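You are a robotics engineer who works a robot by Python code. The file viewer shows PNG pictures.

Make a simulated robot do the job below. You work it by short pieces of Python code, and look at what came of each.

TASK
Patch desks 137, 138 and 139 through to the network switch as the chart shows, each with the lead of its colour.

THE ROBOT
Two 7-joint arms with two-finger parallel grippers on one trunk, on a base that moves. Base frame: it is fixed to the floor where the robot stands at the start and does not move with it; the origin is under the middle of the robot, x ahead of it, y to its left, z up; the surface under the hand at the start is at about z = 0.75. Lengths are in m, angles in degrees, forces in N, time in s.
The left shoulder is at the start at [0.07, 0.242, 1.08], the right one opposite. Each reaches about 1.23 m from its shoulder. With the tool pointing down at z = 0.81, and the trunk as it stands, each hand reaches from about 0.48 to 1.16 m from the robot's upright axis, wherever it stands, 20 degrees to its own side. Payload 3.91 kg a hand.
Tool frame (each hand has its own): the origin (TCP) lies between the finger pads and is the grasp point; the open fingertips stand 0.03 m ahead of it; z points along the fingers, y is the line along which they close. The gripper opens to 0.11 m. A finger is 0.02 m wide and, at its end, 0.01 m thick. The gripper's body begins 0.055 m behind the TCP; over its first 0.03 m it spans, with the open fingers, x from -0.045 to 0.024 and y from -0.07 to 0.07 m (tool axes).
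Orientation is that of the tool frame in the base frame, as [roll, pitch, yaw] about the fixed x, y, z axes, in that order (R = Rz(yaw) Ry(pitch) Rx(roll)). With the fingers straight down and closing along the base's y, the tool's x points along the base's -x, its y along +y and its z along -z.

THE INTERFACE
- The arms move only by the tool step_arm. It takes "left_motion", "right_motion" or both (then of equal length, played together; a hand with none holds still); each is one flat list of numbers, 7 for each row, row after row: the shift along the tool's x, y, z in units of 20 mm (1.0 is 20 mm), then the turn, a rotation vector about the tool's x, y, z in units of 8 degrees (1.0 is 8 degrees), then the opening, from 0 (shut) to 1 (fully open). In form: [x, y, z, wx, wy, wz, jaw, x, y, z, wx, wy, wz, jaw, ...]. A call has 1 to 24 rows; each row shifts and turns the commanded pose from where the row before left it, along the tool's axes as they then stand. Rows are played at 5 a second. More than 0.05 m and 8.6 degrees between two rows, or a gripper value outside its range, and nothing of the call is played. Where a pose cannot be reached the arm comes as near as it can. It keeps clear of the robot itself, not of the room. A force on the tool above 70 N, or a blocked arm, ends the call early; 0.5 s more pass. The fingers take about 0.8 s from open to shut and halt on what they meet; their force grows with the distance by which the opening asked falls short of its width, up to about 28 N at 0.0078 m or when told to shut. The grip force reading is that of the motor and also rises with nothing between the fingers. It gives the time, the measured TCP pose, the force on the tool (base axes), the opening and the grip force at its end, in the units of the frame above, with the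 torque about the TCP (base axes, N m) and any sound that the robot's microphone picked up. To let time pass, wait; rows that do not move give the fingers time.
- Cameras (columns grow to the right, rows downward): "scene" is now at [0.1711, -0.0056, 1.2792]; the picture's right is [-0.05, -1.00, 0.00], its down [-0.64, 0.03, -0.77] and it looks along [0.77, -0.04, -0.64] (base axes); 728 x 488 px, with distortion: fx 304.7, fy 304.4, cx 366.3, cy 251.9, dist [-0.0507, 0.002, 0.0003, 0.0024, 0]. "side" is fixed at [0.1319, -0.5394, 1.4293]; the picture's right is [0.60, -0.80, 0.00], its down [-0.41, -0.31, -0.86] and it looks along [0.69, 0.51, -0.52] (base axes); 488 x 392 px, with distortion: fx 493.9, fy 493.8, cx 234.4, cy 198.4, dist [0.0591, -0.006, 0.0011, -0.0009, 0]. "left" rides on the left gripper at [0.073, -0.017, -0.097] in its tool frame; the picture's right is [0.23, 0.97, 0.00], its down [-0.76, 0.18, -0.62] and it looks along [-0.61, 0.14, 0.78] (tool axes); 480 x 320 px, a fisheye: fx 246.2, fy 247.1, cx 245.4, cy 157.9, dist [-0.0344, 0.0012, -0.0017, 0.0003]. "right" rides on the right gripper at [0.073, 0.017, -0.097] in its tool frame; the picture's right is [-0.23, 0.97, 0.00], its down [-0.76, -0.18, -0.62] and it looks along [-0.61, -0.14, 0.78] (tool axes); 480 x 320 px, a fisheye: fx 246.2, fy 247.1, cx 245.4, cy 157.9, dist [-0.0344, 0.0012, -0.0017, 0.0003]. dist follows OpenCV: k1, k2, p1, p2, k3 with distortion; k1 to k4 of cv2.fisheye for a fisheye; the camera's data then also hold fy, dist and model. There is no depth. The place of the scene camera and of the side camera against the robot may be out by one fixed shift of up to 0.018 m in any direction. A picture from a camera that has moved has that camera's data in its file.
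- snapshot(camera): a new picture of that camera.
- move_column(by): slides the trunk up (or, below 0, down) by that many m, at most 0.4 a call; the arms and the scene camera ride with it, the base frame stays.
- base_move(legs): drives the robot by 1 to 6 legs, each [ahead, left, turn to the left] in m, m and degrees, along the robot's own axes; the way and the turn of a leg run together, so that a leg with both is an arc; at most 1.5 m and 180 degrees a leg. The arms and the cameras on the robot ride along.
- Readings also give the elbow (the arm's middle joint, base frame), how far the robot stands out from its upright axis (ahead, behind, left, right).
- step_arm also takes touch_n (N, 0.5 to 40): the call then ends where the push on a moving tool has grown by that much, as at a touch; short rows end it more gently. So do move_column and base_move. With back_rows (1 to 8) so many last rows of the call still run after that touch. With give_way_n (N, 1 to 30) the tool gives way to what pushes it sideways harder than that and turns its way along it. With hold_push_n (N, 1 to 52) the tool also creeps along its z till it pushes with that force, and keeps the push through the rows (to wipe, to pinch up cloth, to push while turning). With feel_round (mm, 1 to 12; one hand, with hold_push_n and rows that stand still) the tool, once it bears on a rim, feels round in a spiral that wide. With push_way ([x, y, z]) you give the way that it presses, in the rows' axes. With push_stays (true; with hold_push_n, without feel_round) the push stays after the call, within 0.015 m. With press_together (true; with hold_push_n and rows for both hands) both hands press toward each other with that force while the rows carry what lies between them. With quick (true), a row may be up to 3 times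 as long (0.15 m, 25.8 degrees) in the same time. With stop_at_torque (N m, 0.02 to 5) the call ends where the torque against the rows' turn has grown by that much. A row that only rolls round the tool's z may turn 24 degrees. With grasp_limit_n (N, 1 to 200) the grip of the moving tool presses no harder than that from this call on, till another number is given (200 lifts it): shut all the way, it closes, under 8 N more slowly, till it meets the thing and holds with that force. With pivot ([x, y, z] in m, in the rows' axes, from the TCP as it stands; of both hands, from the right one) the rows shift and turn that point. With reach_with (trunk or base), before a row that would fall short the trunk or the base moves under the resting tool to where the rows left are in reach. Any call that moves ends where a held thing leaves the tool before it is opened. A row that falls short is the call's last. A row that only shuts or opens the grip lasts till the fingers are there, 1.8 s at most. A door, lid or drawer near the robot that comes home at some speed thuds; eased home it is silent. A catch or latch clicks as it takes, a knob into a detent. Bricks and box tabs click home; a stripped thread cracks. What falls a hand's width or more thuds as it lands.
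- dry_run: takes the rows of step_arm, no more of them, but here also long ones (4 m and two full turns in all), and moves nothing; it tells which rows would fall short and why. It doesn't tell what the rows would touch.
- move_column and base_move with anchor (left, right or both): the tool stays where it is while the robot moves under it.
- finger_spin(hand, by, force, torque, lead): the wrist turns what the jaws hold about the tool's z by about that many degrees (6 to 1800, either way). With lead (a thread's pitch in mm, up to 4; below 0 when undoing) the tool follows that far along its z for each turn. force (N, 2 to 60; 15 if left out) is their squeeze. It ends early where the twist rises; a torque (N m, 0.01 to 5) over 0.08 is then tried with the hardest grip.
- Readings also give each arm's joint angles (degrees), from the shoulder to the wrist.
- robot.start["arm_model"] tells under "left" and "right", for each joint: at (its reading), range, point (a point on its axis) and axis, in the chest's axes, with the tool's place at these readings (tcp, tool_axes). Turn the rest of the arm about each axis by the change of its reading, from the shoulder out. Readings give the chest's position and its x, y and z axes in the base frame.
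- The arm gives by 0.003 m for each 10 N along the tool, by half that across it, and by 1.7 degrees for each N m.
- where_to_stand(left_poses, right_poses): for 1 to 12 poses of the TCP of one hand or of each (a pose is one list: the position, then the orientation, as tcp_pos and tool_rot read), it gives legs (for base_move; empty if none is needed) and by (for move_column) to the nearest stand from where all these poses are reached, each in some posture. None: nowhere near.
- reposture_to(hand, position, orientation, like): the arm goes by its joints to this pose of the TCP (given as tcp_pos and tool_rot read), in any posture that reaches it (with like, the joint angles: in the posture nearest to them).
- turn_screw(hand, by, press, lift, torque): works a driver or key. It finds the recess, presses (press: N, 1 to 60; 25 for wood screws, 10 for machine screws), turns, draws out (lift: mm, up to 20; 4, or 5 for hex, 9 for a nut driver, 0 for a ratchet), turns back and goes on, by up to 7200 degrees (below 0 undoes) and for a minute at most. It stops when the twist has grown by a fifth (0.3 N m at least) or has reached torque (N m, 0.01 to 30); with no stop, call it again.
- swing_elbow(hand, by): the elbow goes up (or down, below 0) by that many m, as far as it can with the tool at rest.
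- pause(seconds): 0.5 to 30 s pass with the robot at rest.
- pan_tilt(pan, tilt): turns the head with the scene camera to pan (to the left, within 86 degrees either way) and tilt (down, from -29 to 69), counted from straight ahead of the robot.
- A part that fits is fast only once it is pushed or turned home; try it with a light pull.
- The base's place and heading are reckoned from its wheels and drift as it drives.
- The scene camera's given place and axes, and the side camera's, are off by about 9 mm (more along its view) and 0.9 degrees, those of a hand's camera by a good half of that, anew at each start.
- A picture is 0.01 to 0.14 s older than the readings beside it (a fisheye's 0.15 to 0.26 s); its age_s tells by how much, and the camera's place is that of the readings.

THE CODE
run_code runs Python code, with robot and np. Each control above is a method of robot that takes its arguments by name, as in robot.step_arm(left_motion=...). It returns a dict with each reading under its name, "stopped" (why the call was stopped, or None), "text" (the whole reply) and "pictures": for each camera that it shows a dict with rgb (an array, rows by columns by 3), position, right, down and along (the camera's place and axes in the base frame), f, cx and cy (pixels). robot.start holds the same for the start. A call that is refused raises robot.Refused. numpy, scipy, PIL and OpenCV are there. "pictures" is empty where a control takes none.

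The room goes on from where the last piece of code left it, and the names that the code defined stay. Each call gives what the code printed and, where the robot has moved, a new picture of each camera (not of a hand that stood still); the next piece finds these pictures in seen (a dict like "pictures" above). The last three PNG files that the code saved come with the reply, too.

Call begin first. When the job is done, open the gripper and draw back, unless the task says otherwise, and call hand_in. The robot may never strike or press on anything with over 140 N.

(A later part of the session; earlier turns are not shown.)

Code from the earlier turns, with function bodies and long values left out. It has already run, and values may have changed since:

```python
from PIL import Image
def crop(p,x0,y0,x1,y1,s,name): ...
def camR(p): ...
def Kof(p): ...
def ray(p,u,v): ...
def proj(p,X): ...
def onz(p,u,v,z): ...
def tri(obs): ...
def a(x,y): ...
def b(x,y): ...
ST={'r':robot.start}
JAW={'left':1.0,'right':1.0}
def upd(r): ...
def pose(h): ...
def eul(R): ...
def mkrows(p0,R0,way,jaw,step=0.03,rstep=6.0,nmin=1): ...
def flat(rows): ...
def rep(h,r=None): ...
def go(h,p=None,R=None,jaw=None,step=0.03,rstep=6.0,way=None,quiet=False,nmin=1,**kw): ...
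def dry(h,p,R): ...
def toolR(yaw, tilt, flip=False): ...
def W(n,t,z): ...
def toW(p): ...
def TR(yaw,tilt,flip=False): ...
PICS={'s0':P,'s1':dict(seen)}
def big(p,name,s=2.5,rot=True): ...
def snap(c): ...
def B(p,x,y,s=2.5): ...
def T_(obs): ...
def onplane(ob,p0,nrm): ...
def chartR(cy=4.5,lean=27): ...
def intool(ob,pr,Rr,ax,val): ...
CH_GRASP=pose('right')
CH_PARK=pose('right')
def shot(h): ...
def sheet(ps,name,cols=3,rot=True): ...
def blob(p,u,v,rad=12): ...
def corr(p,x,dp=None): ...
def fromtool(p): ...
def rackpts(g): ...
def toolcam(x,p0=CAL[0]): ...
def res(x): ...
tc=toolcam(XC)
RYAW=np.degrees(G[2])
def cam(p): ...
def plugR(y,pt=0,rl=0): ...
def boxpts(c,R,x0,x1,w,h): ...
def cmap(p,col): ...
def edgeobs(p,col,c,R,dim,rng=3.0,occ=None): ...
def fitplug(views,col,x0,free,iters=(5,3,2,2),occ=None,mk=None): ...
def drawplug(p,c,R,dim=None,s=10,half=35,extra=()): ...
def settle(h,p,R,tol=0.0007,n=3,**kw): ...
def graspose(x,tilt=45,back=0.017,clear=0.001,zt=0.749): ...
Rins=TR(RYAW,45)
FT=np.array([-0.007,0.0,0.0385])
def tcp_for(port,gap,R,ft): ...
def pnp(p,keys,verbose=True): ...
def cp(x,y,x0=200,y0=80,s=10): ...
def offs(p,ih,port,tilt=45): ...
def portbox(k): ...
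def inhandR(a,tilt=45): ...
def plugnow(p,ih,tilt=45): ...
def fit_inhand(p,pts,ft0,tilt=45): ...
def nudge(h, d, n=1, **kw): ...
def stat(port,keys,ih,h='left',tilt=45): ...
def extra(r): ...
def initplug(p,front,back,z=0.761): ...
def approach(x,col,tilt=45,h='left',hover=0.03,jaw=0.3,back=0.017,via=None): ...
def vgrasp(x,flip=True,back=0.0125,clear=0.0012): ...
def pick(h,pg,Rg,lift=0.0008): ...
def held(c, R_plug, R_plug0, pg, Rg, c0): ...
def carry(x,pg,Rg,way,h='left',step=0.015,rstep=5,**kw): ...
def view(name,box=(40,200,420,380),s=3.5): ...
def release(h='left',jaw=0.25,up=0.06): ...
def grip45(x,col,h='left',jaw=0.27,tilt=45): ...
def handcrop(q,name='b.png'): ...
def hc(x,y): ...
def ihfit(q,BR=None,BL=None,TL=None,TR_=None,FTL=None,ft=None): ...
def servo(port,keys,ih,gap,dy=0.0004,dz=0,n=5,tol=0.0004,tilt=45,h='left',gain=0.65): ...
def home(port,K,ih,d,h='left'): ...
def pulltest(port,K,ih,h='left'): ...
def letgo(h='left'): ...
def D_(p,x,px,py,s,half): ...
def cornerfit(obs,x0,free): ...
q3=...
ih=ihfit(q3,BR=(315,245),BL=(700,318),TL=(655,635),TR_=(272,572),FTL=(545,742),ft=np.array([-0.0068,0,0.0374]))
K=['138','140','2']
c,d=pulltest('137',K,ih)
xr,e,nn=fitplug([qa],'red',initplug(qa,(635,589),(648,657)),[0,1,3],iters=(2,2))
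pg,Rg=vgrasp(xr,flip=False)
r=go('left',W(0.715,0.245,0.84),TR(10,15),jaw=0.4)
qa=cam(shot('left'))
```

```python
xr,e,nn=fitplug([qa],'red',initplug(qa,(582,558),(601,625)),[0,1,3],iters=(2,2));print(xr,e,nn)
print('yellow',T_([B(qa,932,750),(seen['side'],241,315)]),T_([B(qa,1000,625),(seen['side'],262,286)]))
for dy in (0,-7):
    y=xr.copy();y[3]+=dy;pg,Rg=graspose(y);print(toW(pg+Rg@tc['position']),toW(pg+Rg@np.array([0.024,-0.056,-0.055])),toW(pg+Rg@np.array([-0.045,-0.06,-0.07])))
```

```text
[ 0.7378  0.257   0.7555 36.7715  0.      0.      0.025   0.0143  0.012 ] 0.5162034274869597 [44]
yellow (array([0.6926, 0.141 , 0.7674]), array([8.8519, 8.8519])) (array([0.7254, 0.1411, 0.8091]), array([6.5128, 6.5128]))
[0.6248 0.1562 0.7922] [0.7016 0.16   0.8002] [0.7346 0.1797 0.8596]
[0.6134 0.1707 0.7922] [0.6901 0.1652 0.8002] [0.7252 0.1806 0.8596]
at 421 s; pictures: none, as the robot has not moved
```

```python
x2,qb=approach(xr,'red',hover=0.025,jaw=0.27,via=[(W(0.715,0.25,0.83),TR(25,35))])
xx,e,nn=fitplug([qa,qb],'red',xr,[0,1,3],iters=(3,2,2));print(xx,e,nn)
q,q2,ft=grip45(xx,'red')
```

```text
at [-0.1672 -1.0813 24.3157] [94.2, 46.9, -111.6, 124.2, -138.6, 94.3, -60.7]
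refit [ 0.7381  0.2563  0.7555 36.5514  0.      0.      0.025   0.0143  0.012 ] 0.3581236244027029 [46]
[ 0.7381  0.2567  0.7555 36.5986  0.      0.      0.025   0.0143  0.012 ] 0.5022139807756105 [42, 46]
settle 1 err [-0.2807  0.3144 -0.8843] [-0.2867 -0.0893  0.0188] F [-0.3801 -0.3815  0.3   ]
touch True [-0.5153 -0.6577  0.2157]
front in tool (prior) [-0.0059  0.      0.0392]
left t 428.6 p [0.7498, -0.0632, 0.7784] rot [-180.0, 44.9, -166.5] F [0.2, 0.3, 1.4] T [0.03, 0.01, 0.01] w 0.0137 gf 28.3 stop None
at 429 s; pictures: scene, left, side, a.png, g.png
```

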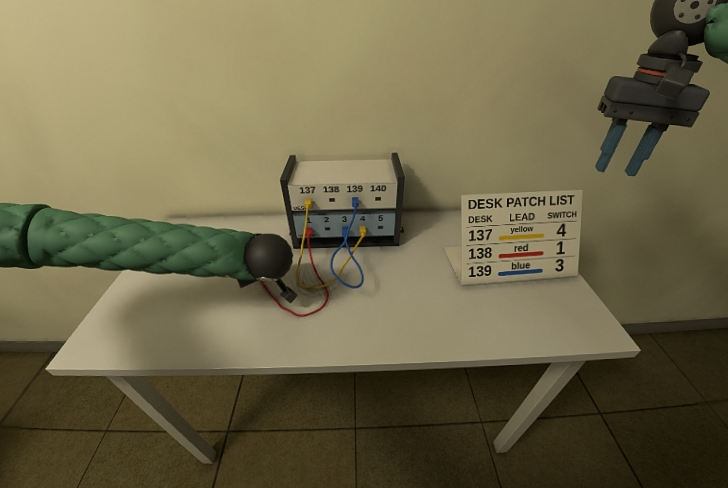

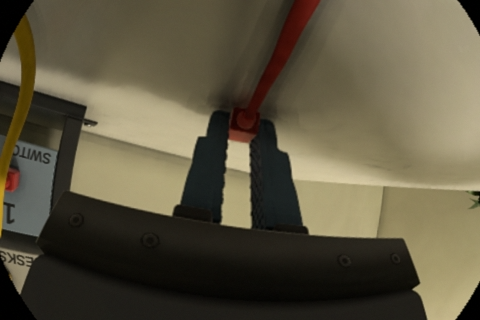

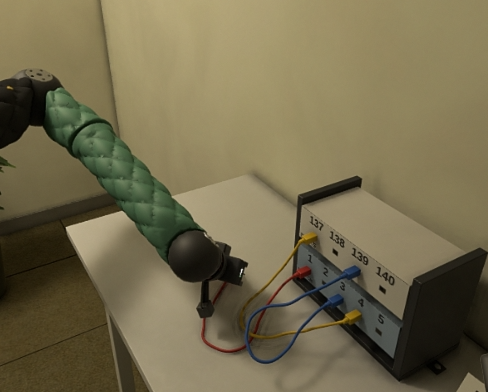

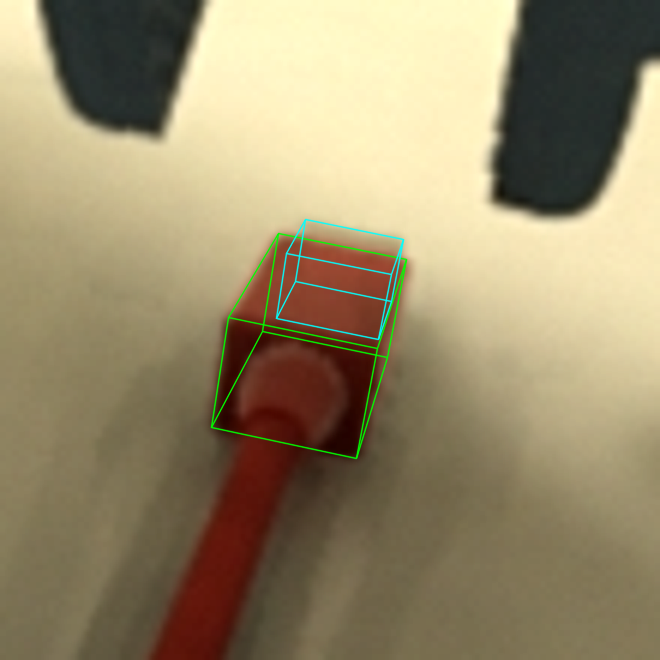

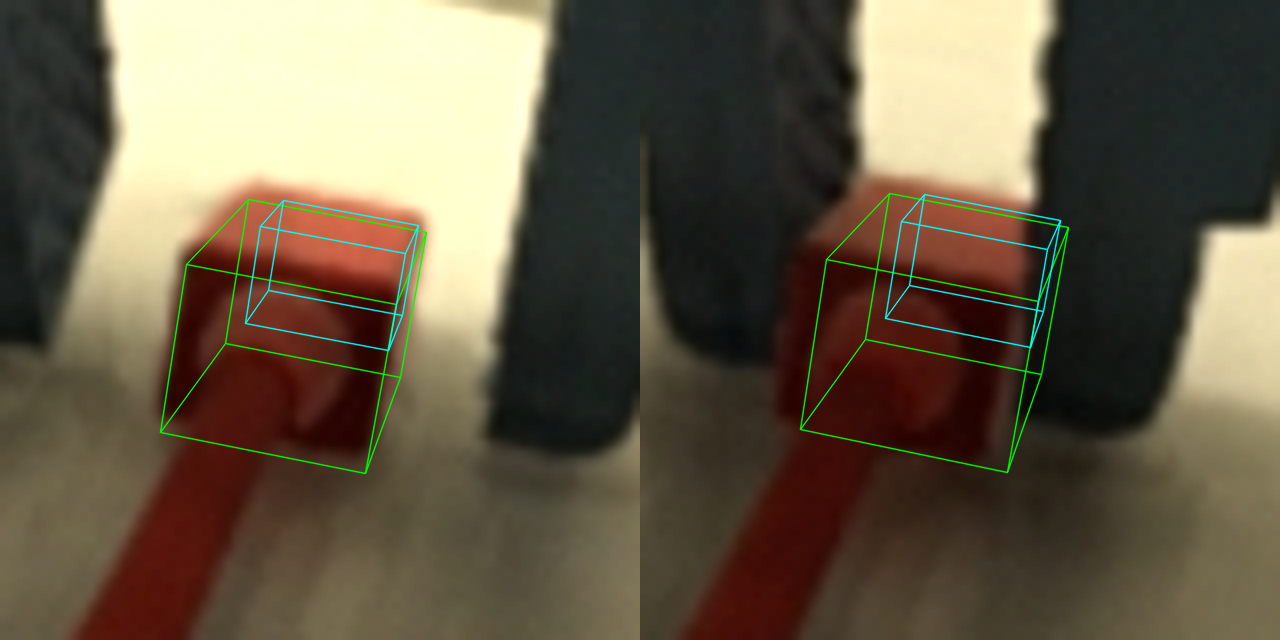

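```python
pe,Re=pose('left')
r=go('left',way=[(pe+W(-0.005,0.012,0.02),TR(28,45)),(W(0.71,0.25,0.87),TR(10,45)),(W(0.72,0.21,0.97),TR(3,45)),(W(0.735,0.07,0.97),Rins),(tcp_for('138',0.03,Rins,FT),Rins)],step=0.015,rstep=4)
q3=cam(shot('left'));big(q3,'a.png');handcrop(q3)
```

```text
left t 435.6 p [0.7153, -0.2468, 0.9234] rot [179.9, 45.3, 157.6] F [0.6, 0.1, -0.3] T [-0.04, -0.01, 0.0] w 0.0136 gf 27.6 stop None
  err mm [-2.0856  0.6198 -1.7341] deg [-0.0489 -0.3043 -0.0229]
at 436 s; pictures: scene, left, side, a.png, b.png
```

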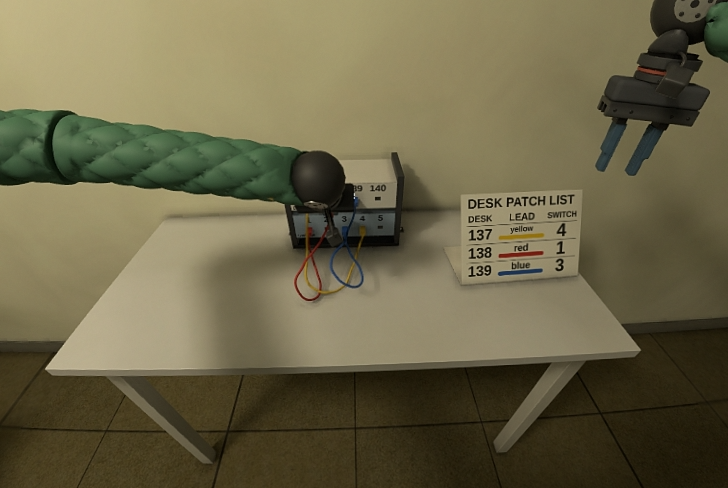

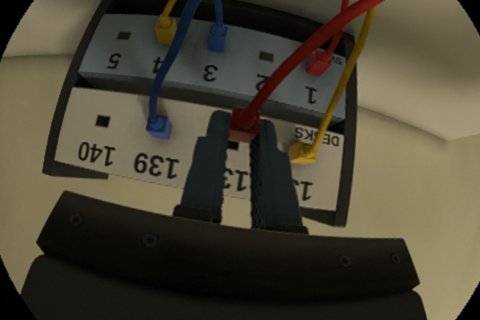

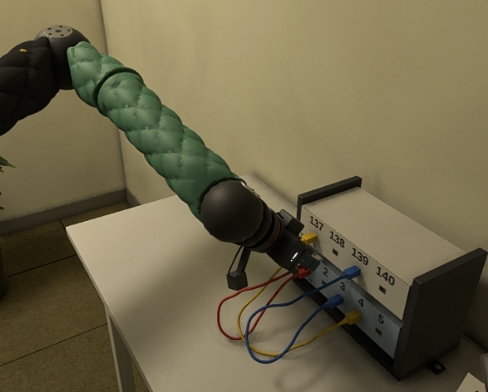

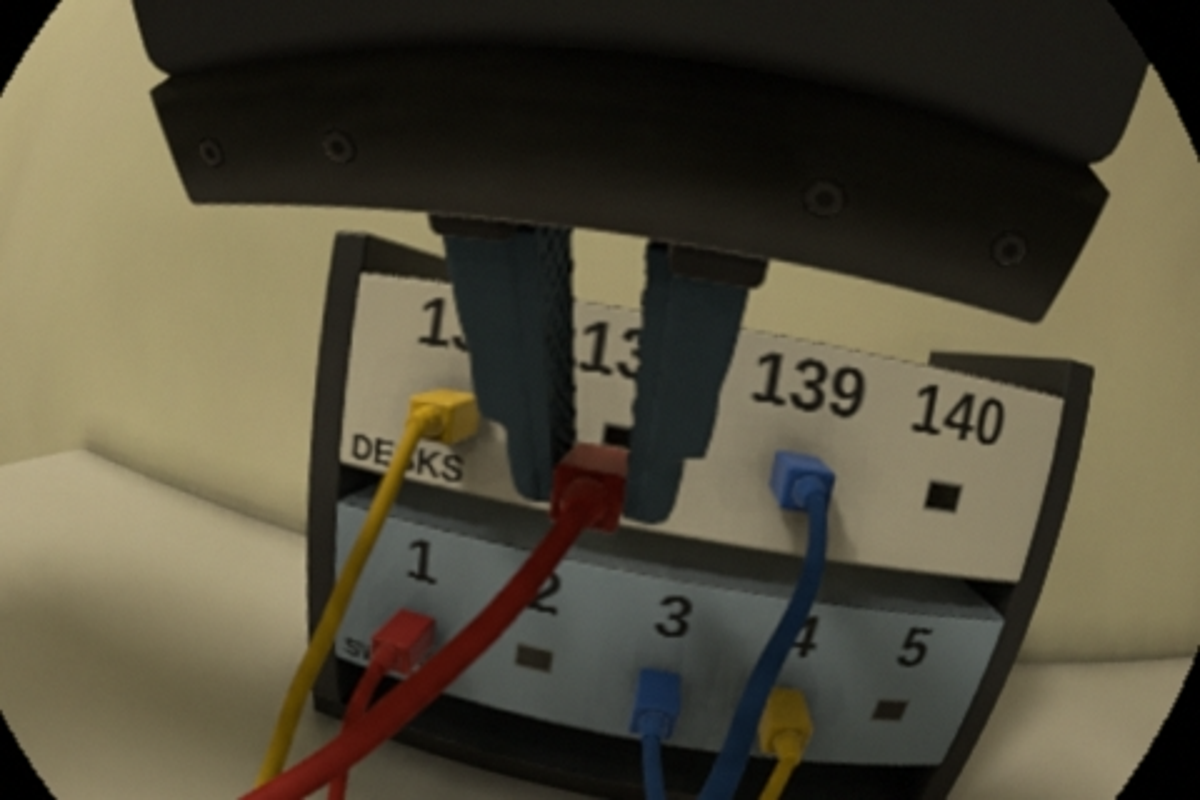

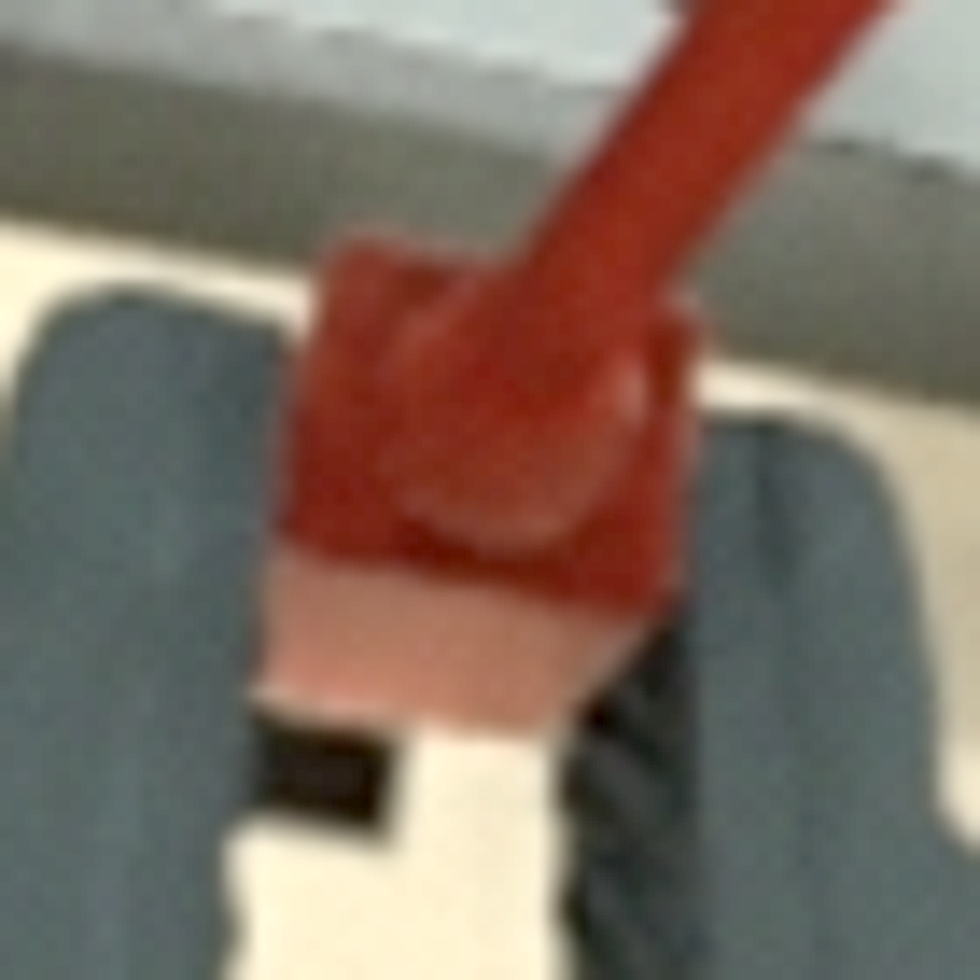

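```python
ih=ihfit(q3,BR=(330,228),BL=(708,300),TL=(668,620),TR_=(278,548),FTL=(550,745),ft=np.array([-0.0068,0,0.0388]))
K=['140','2','5']
c=servo('138',K,ih,0.003,dy=0.0003,dz=-0.0001)
Image.fromarray(drawplug(c,*plugnow(c,ih),extra=[portbox('138')])).save('a.png')
r=nudge('left',[0.008,0,0],n=8,touch_n=6);print(extra(r)[1:])
c,d=stat('138',K,ih)
if d[0]>0.002: c,d=home('138',K,ih,d)
```

```text
inhand [-0.0068  0.0019  0.0381 -1.978  -0.8   ] [ 0.68  1.21 -0.69  0.97 -0.58 -1.01  0.97 -0.61 -0.53 -0.6   0.    0.32 -0.12 -0.55 -0.25 -0.1 ]
pnp px [ 0.05 -0.   -0.03  0.03 -0.03 -0.03] tcp shift [ 1.4331 -0.3743  0.44  ] rot [-0.0065 -0.1078 -0.1119]
tip-port mm [-30.8886   1.188   -0.4256] ang(yaw,pitch,roll) [-0.1371 -2.3858 -0.7378]
tip-port mm [-4.3702 -0.3397  0.1437] ang(yaw,pitch,roll) [-0.1741 -0.3241 -0.3655]
tip-port mm [-3.5436 -0.0191  1.2484] ang(yaw,pitch,roll) [-0.1667 -0.232  -0.342 ]
tip-port mm [-2.5555  0.3879  0.4731] ang(yaw,pitch,roll) [-0.3481 -0.4876 -0.4909]
tip-port mm [-2.5758  0.3953  0.5646] ang(yaw,pitch,roll) [-0.3485 -0.4875 -0.4784]
tip-port mm [-2.2357 -0.5632 -0.3136] ang(yaw,pitch,roll) [-0.205  -0.2328 -0.3568]
[]
tip-port mm [ 5.5386  0.2053 -0.7801] ang(yaw,pitch,roll) [ 0.0018 -0.1337 -0.2709]
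   F [-3.3591  1.8646  0.3   ] T [0.037  0.0152 0.03  ] w 0.0136 tcp [0.7925 0.0549 0.9257]
[] [-12.3498   2.1753   0.5   ]
tip-port mm [11.5362  0.2426 -0.8508] ang(yaw,pitch,roll) [-0.0626  0.2688 -0.2943]
   F [-12.7958   2.2085   0.1   ] T [0.0683 0.255  0.08  ] w 0.0136 tcp [0.7994 0.0551 0.9252]
at 448 s; pictures: scene, left, side, a.png
```

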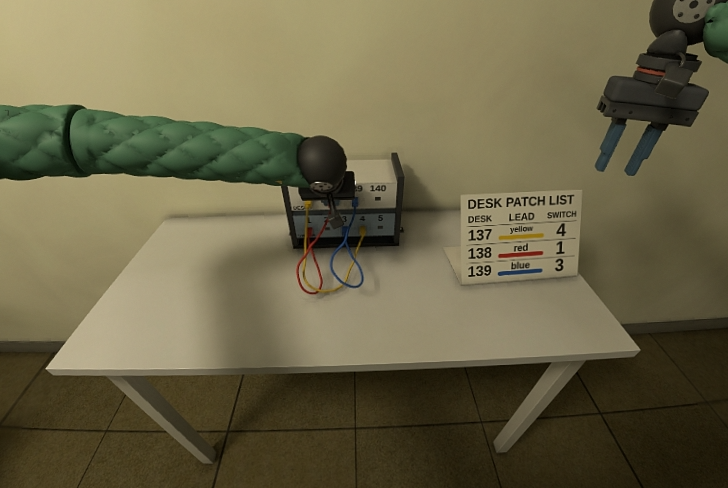

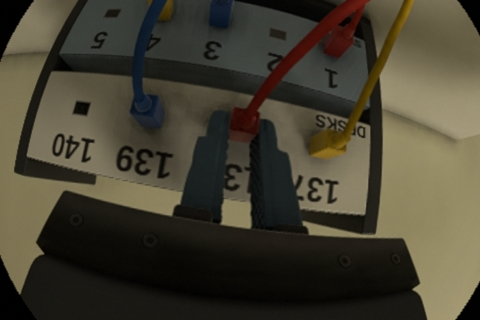

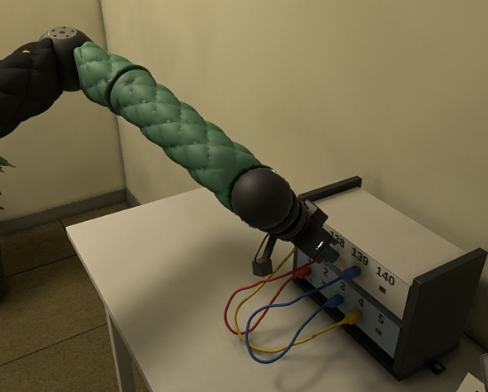

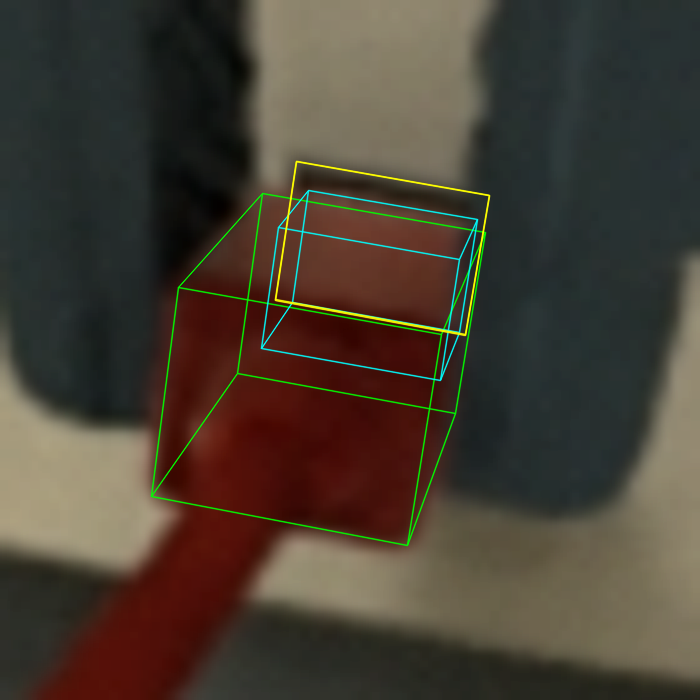

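```python
r=nudge('left',[0.003,0.0003,0],n=4,touch_n=8);print(extra(r),plugR(RYAW).T@np.array(r['left_ft_force']))
c,d=stat('138',K,ih);print(extra(ST['r']))
for k in range(7):
    F=plugR(RYAW).T@np.array(ST['r']['left_ft_force'])
    if F[0]>6.5 or d[0]<0.010: break
    r=nudge('left',[-min(0.003,(8.5-F[0])*0.0004),F[1]*0.00015,F[2]*0.00015],n=2);print(extra(r));c,d=stat('138',K,ih)
```

```text
["left joints allow a turn about the tool's z of: [100.0, -310.0]", 'heard: snap'] [-10.815    2.9131   0.5   ]
Traceback (most recent call last):
  File "code81", line 3, in <module>
    c,d=stat('138',K,ih);print(extra(ST['r']))
        ~~~~^^^^^^^^^^^^
  File "code30", line 7, in stat
    q=cam(shot(h));c=pnp(q,keys,False);d=offs(c,ih,port,tilt);r=ST['r'];Rk=plugR(RYAW)
                     ~~~^^^^^^^^^^^^^^
  File "code28", line 5, in pnp
    u,v=proj(p,PORT[k])[0];uu,vv,ar=blob(p,u,v,rad=13);uu,vv,ar=blob(p,uu,vv,rad=13);ob.append((k,uu,vv))
                                    ~~~~^^^^^^^^^^^^^^
  File "code20", line 18, in blob
    w=g[v0-rad:v0+rad+1,u0-rad:u0+rad+1];bg=np.percentile(w,70);fg=np.median(w[rad-2:rad+3,rad-2:rad+3])
                                            ~~~~~~~~~~~~~^^^^^^
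IndexError: index -1 is out of bounds for axis 0 with size 0
at 450 s; pictures: scene, left, side
```

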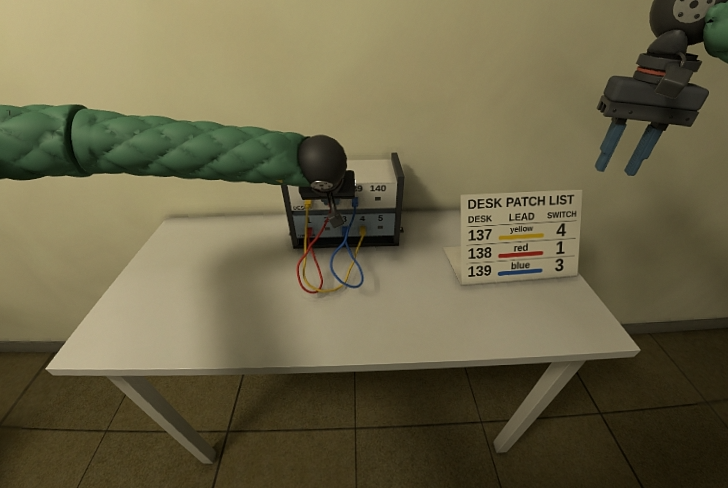

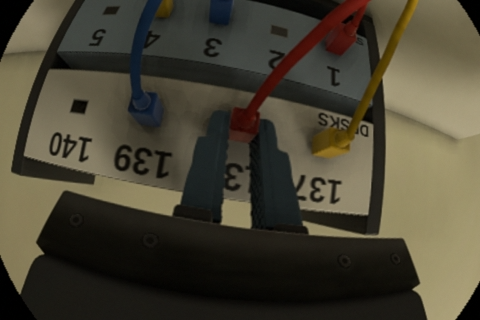

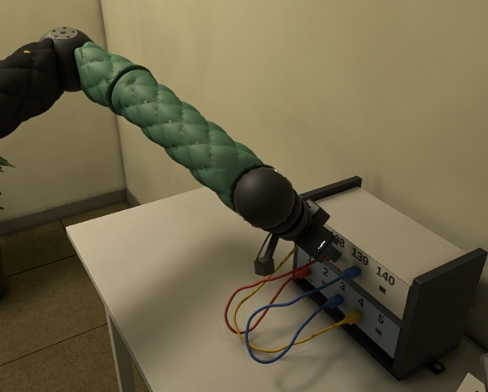

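```python
K=['140','2']
c,d=stat('138',K,ih)
c,d=pulltest('138',K,ih)
if d[0]>0.0115:
    letgo()
    r=go('left',way=[(W(0.70,0.06,1.0),TR(0,35)),(W(0.68,0.24,0.98),TR(-30,30))],jaw=1.0)
    qa=cam(shot('left'));big(qa,'a.png');view('b.png',box=(260,170,420,310),s=7)
```

```text
tip-port mm [15.5452  0.4213 -0.9846] ang(yaw,pitch,roll) [-0.2683  0.1315 -0.3621]
   F [-10.7889   2.0591   0.8   ] T [0.0297 0.2175 0.06  ] w 0.0136 tcp [0.8028 0.057  0.925 ]
[]
tip-port mm [15.6359  0.4121 -0.9923] ang(yaw,pitch,roll) [-0.4045 -0.3504 -0.5117]
   F [-0.9038 -0.6951  1.3   ] T [-0.0164 -0.0391 -0.06  ] w 0.0136 tcp [0.8027 0.0571 0.9247]
[]
tip-port mm [15.5124  0.4715 -0.9488] ang(yaw,pitch,roll) [-0.4529 -0.7411 -0.5965]
   F [ 7.7738 -3.4041 -1.7   ] T [-0.0633 -0.1881 -0.06  ] w 0.0136 tcp [0.8025 0.0572 0.9245]
tip-port mm [15.5648  0.3576 -0.9478] ang(yaw,pitch,roll) [-0.1754 -0.2872 -0.3895]
   F [-3.3093  2.5335  1.7   ] T [ 0.0038 -0.0093  0.06  ] w 0.0136 tcp [0.8026 0.057  0.9247]
[]
left t 459.5 p [0.7188, -0.0496, 0.9807] rot [179.9, 30.1, 126.8] F [0.2, -0.1, 0.7] T [-0.02, 0.03, -0.02] w 0.1097 gf 0.1 stop None
  err mm [-0.6745 -1.0562  0.7   ] deg [-0.0283 -0.1292  0.1501]
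at 460 s; pictures: scene, left, side, a.png, b.png
```

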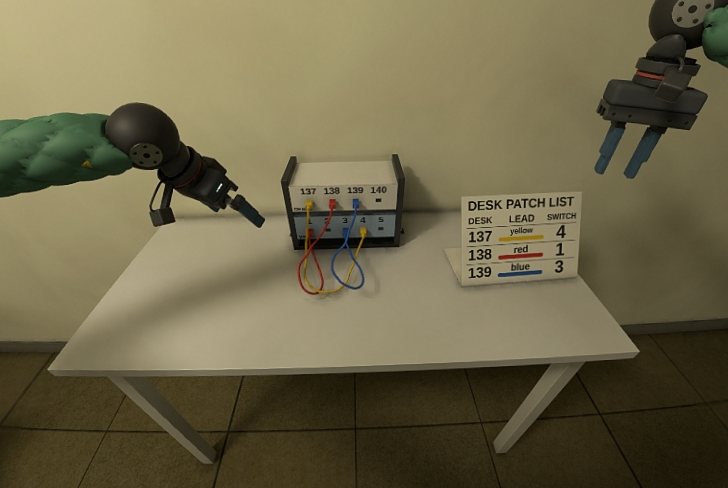

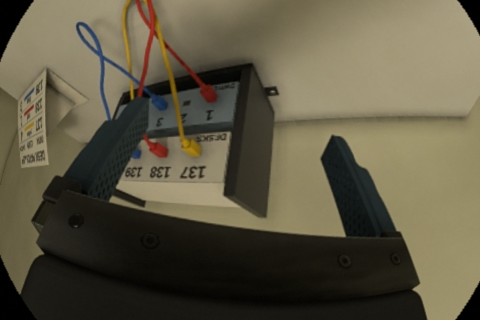

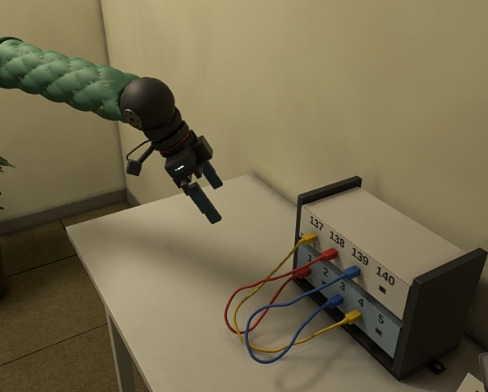

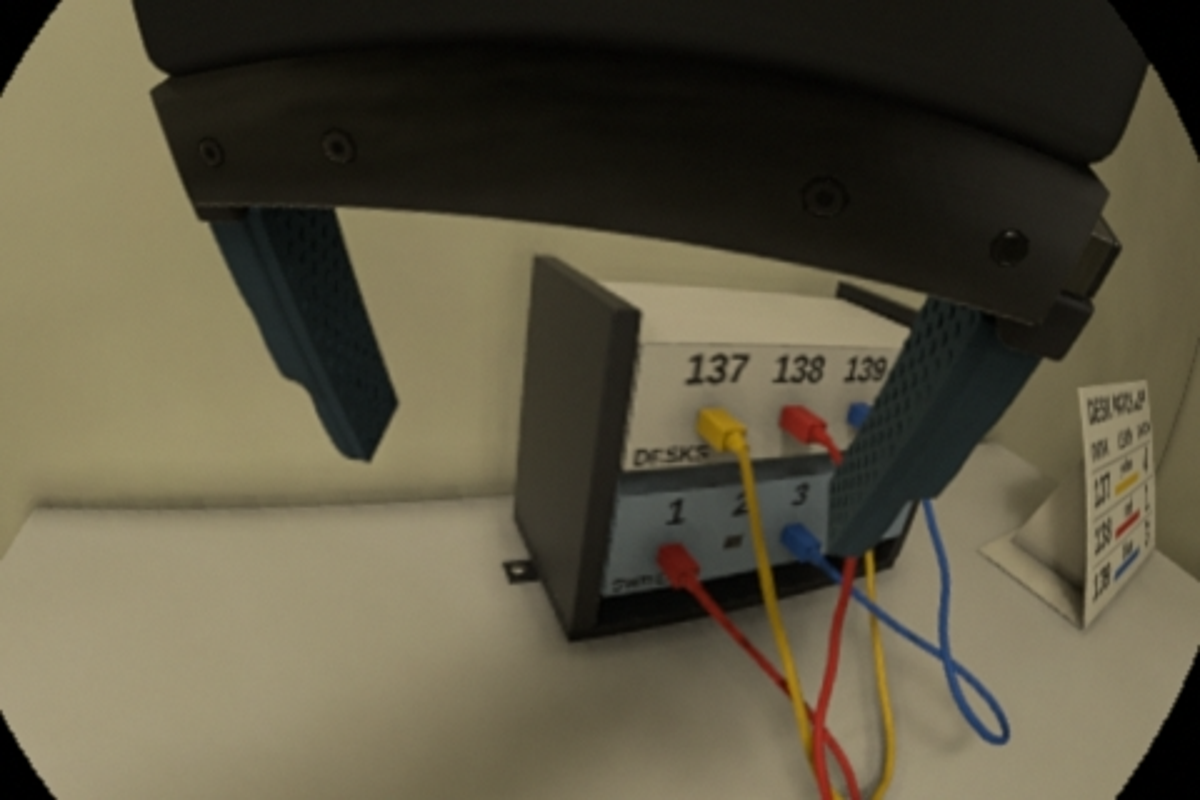

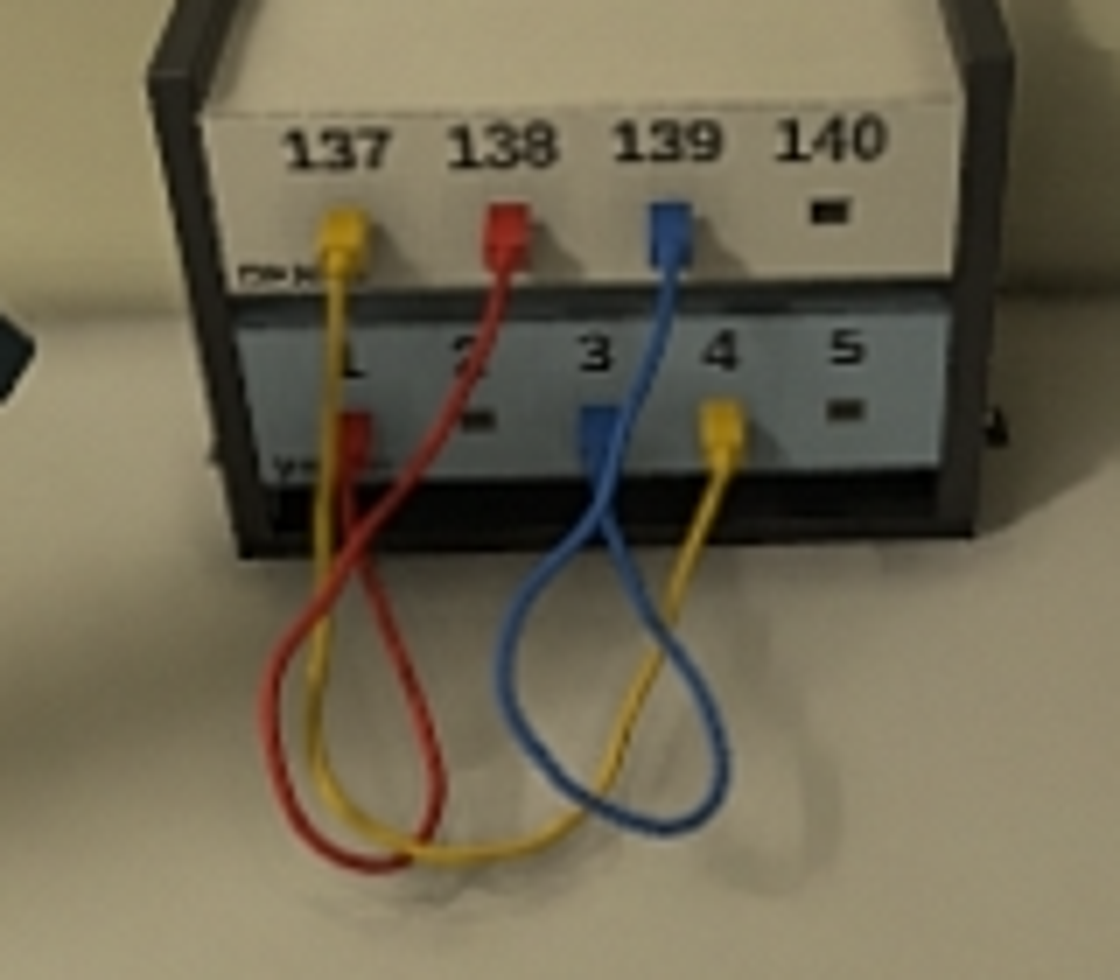

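```python
PICS['parked']=snap('scene')
pk,Rk_=CH_PARK;R0=CH_GRASP[1]
r=go('right',way=[(W(0.76,-0.385,1.08),R0),(pk-0.06*R0[:,2],R0)],jaw=0.3)
settle('right',pk-0.04*R0[:,2],R0,tol=0.001,n=2)
r4=shot('right');big(r4,'a.png')
```

```text
right t 464.4 p [0.6151, -0.6839, 1.002] rot [-150.0, -0.2, 70.8] F [-0.6, 0.0, -0.6] T [0.0, 0.01, -0.03] w 0.0333 gf 0.1 stop None
  err mm [ 1.1955 -1.3682  0.491 ] deg [ 0.0617 -0.1273 -0.1003]
settle 1 err [ 0.2888 -1.268  -2.306 ] [-0.4062  0.0708 -0.1002] F [ 0.3292 -0.5115 -0.5   ]
at 466 s; pictures: scene, right, side, a.png
```

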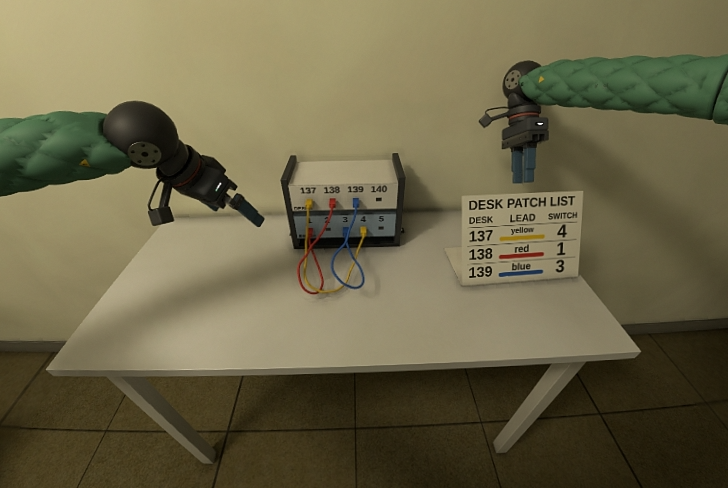

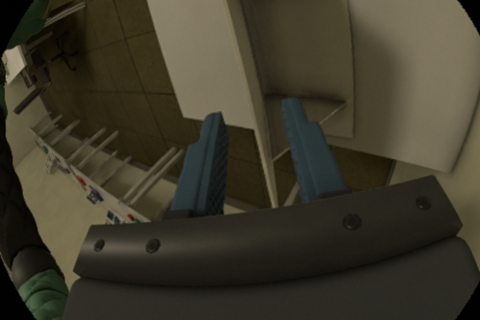

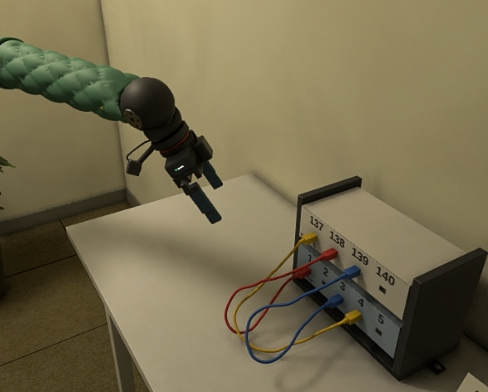

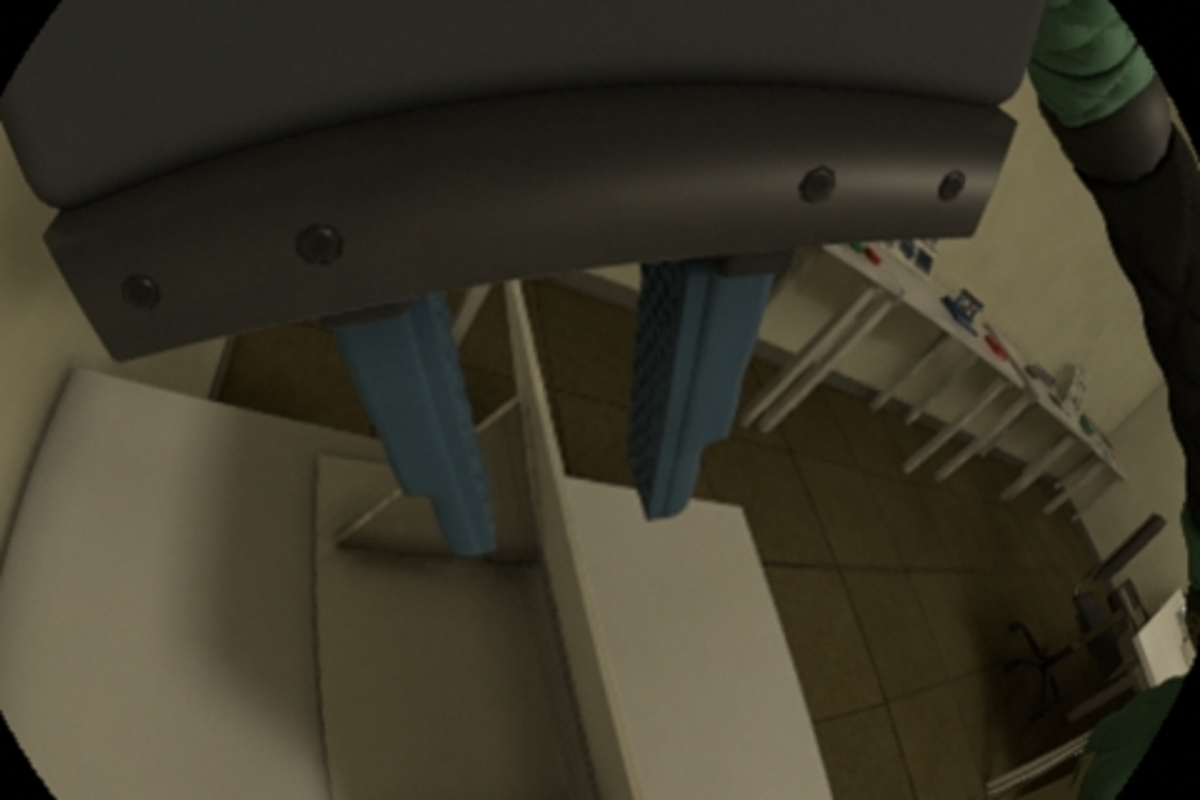

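```python
pr,Rr=pose('right');pg=pr+Rr@np.array([0,-0.0015,0.040])
r=go('right',pg,R0,touch_n=3)
if not r['stopped']:
    r=go('right',pg,R0,jaw=0.12,quiet=True)
    r=upd(robot.step_arm(right_motion=[0,0,0,0,0,0,0.0]));JAW['right']=0.0
    r=upd(robot.pause(seconds=0.6));rep('right');G2=pose('right');print(toW(G2[0]),toW(CH_GRASP[0]))
    r=go('right',G2[0]+[0,0,0.012],R0,step=0.004)
    tgt=CH_GRASP[0].copy();tgt[2]=G2[0][2]
    if r['right_gripper_force']>15:
        r=go('right',way=[(tgt+W(-0.005,-0.23,0.012),R0),(tgt+W(-0.005,-0.11,0.009),R0)],step=0.012)
    view('b.png',box=(260,170,520,320),s=5)
```

```text
right t 468.2 p [0.5813, -0.6714, 0.946] rot [-149.8, -0.1, 71.4] F [0.0, -0.3, 0.6] T [0.0, 0.01, 0.0] w 0.0333 gf 0.1 stop None
  err mm [-2.7159  2.2238 -2.284 ] deg [0.0323 0.0946 0.5002]
right t 470.2 p [0.5839, -0.6718, 0.9494] rot [-149.7, -0.1, 70.9] F [-0.2, 0.3, -0.7] T [-0.04, 0.02, -0.02] w 0.0023 gf 28.1 stop None
[ 0.802  -0.3861  0.9494] [ 0.7527 -0.0877  0.9465]
right t 471.7 p [0.5848, -0.6741, 0.9633] rot [-149.8, -0.2, 70.8] F [1.4, -1.0, -1.4] T [-0.02, -0.04, -0.03] w 0.0023 gf 27.7 stop None
  err mm [ 0.9 -2.3  1.9] deg [ 0.1273  0.0617 -0.0997]
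right t 476.1 p [0.6086, -0.4765, 0.9565] rot [-149.9, -0.2, 70.8] F [0.1, 0.0, -1.2] T [-0.02, -0.05, 0.01] w 0.0023 gf 28.0 stop None
  err mm [ 0.1022  0.8514 -1.9   ] deg [ 0.0945 -0.0328 -0.1   ]
at 476 s; pictures: scene, right, side, b.png
```

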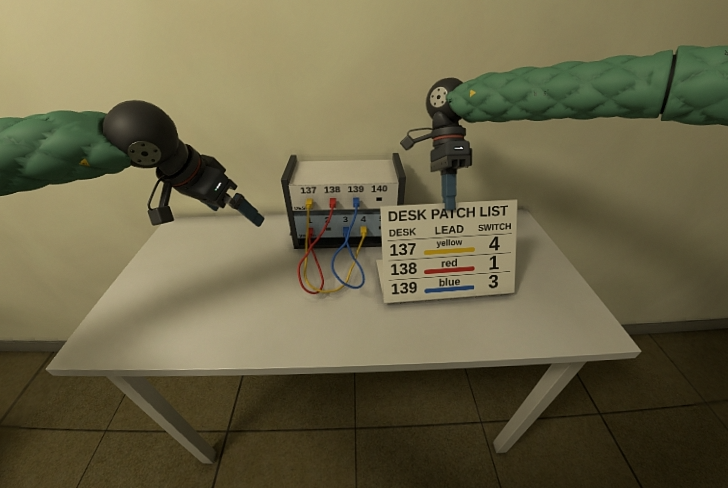

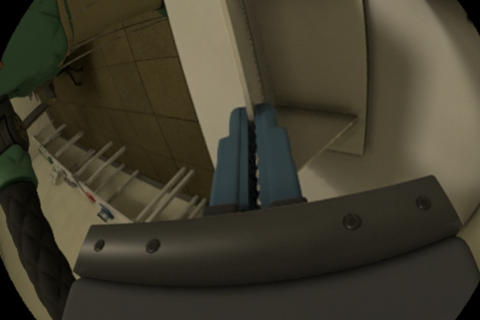

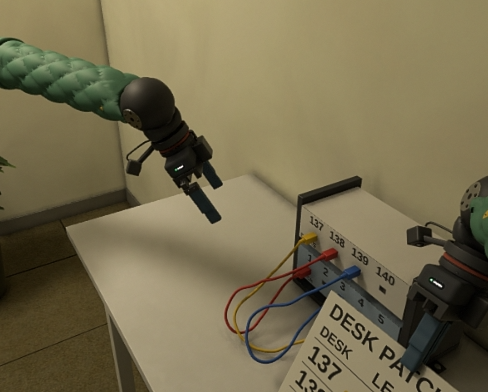

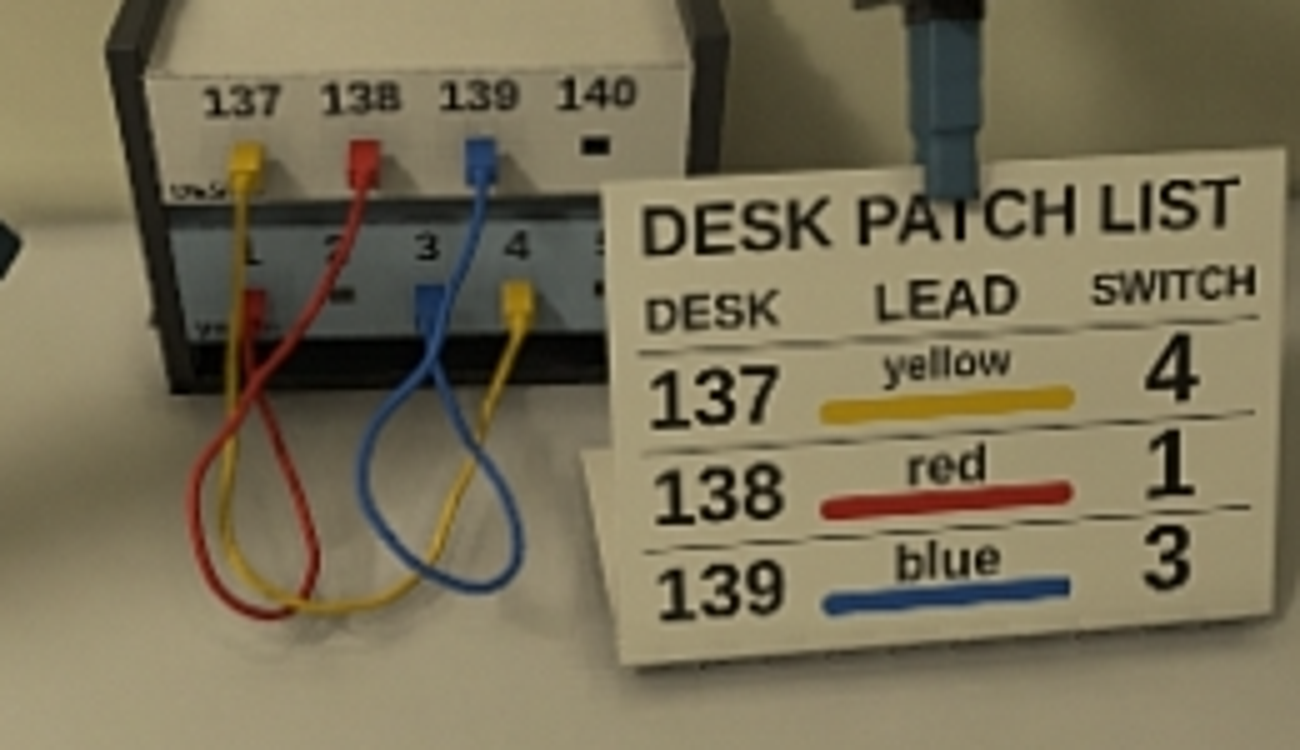

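```python
r=go('right',tgt+W(-0.003,-0.06,0.007),R0,step=0.006)
view('a.png',box=(260,170,520,320),s=5)
r=go('right',tgt+W(-0.003,-0.028,0.006),R0,step=0.005)
r=upd(robot.pause(seconds=1.0));rep('right');print(toW(pose('right')[0]-CH_GRASP[0]))
view('b.png',box=(260,170,520,320),s=5)
big(snap('left'),'c.png')
```

```text
right t 478.3 p [0.6299, -0.4331, 0.9575] rot [-149.9, -0.2, 70.8] F [0.0, 0.5, -1.8] T [-0.06, -0.05, 0.02] w 0.0023 gf 27.9 stop None
  err mm [-0.2119 -0.8799  1.1   ] deg [ 0.0945 -0.0328 -0.1   ]
right t 480.2 p [0.6419, -0.4014, 0.9542] rot [-149.9, -0.2, 70.8] F [-0.5, -0.4, -1.7] T [-0.06, -0.04, 0.01] w 0.0023 gf 28.6 stop None
  err mm [-0.8694  1.4299 -1.2   ] deg [ 0.0945 -0.0328 -0.1   ]
right t 481.2 p [0.6419, -0.4013, 0.9542] rot [-149.9, -0.2, 70.8] F [-0.4, -0.4, -2.1] T [-0.03, -0.07, -0.01] w 0.0023 gf 28.5 stop None
[-0.0044 -0.0269  0.0077]
at 481 s; pictures: scene, right, side, a.png, b.png, c.png
```

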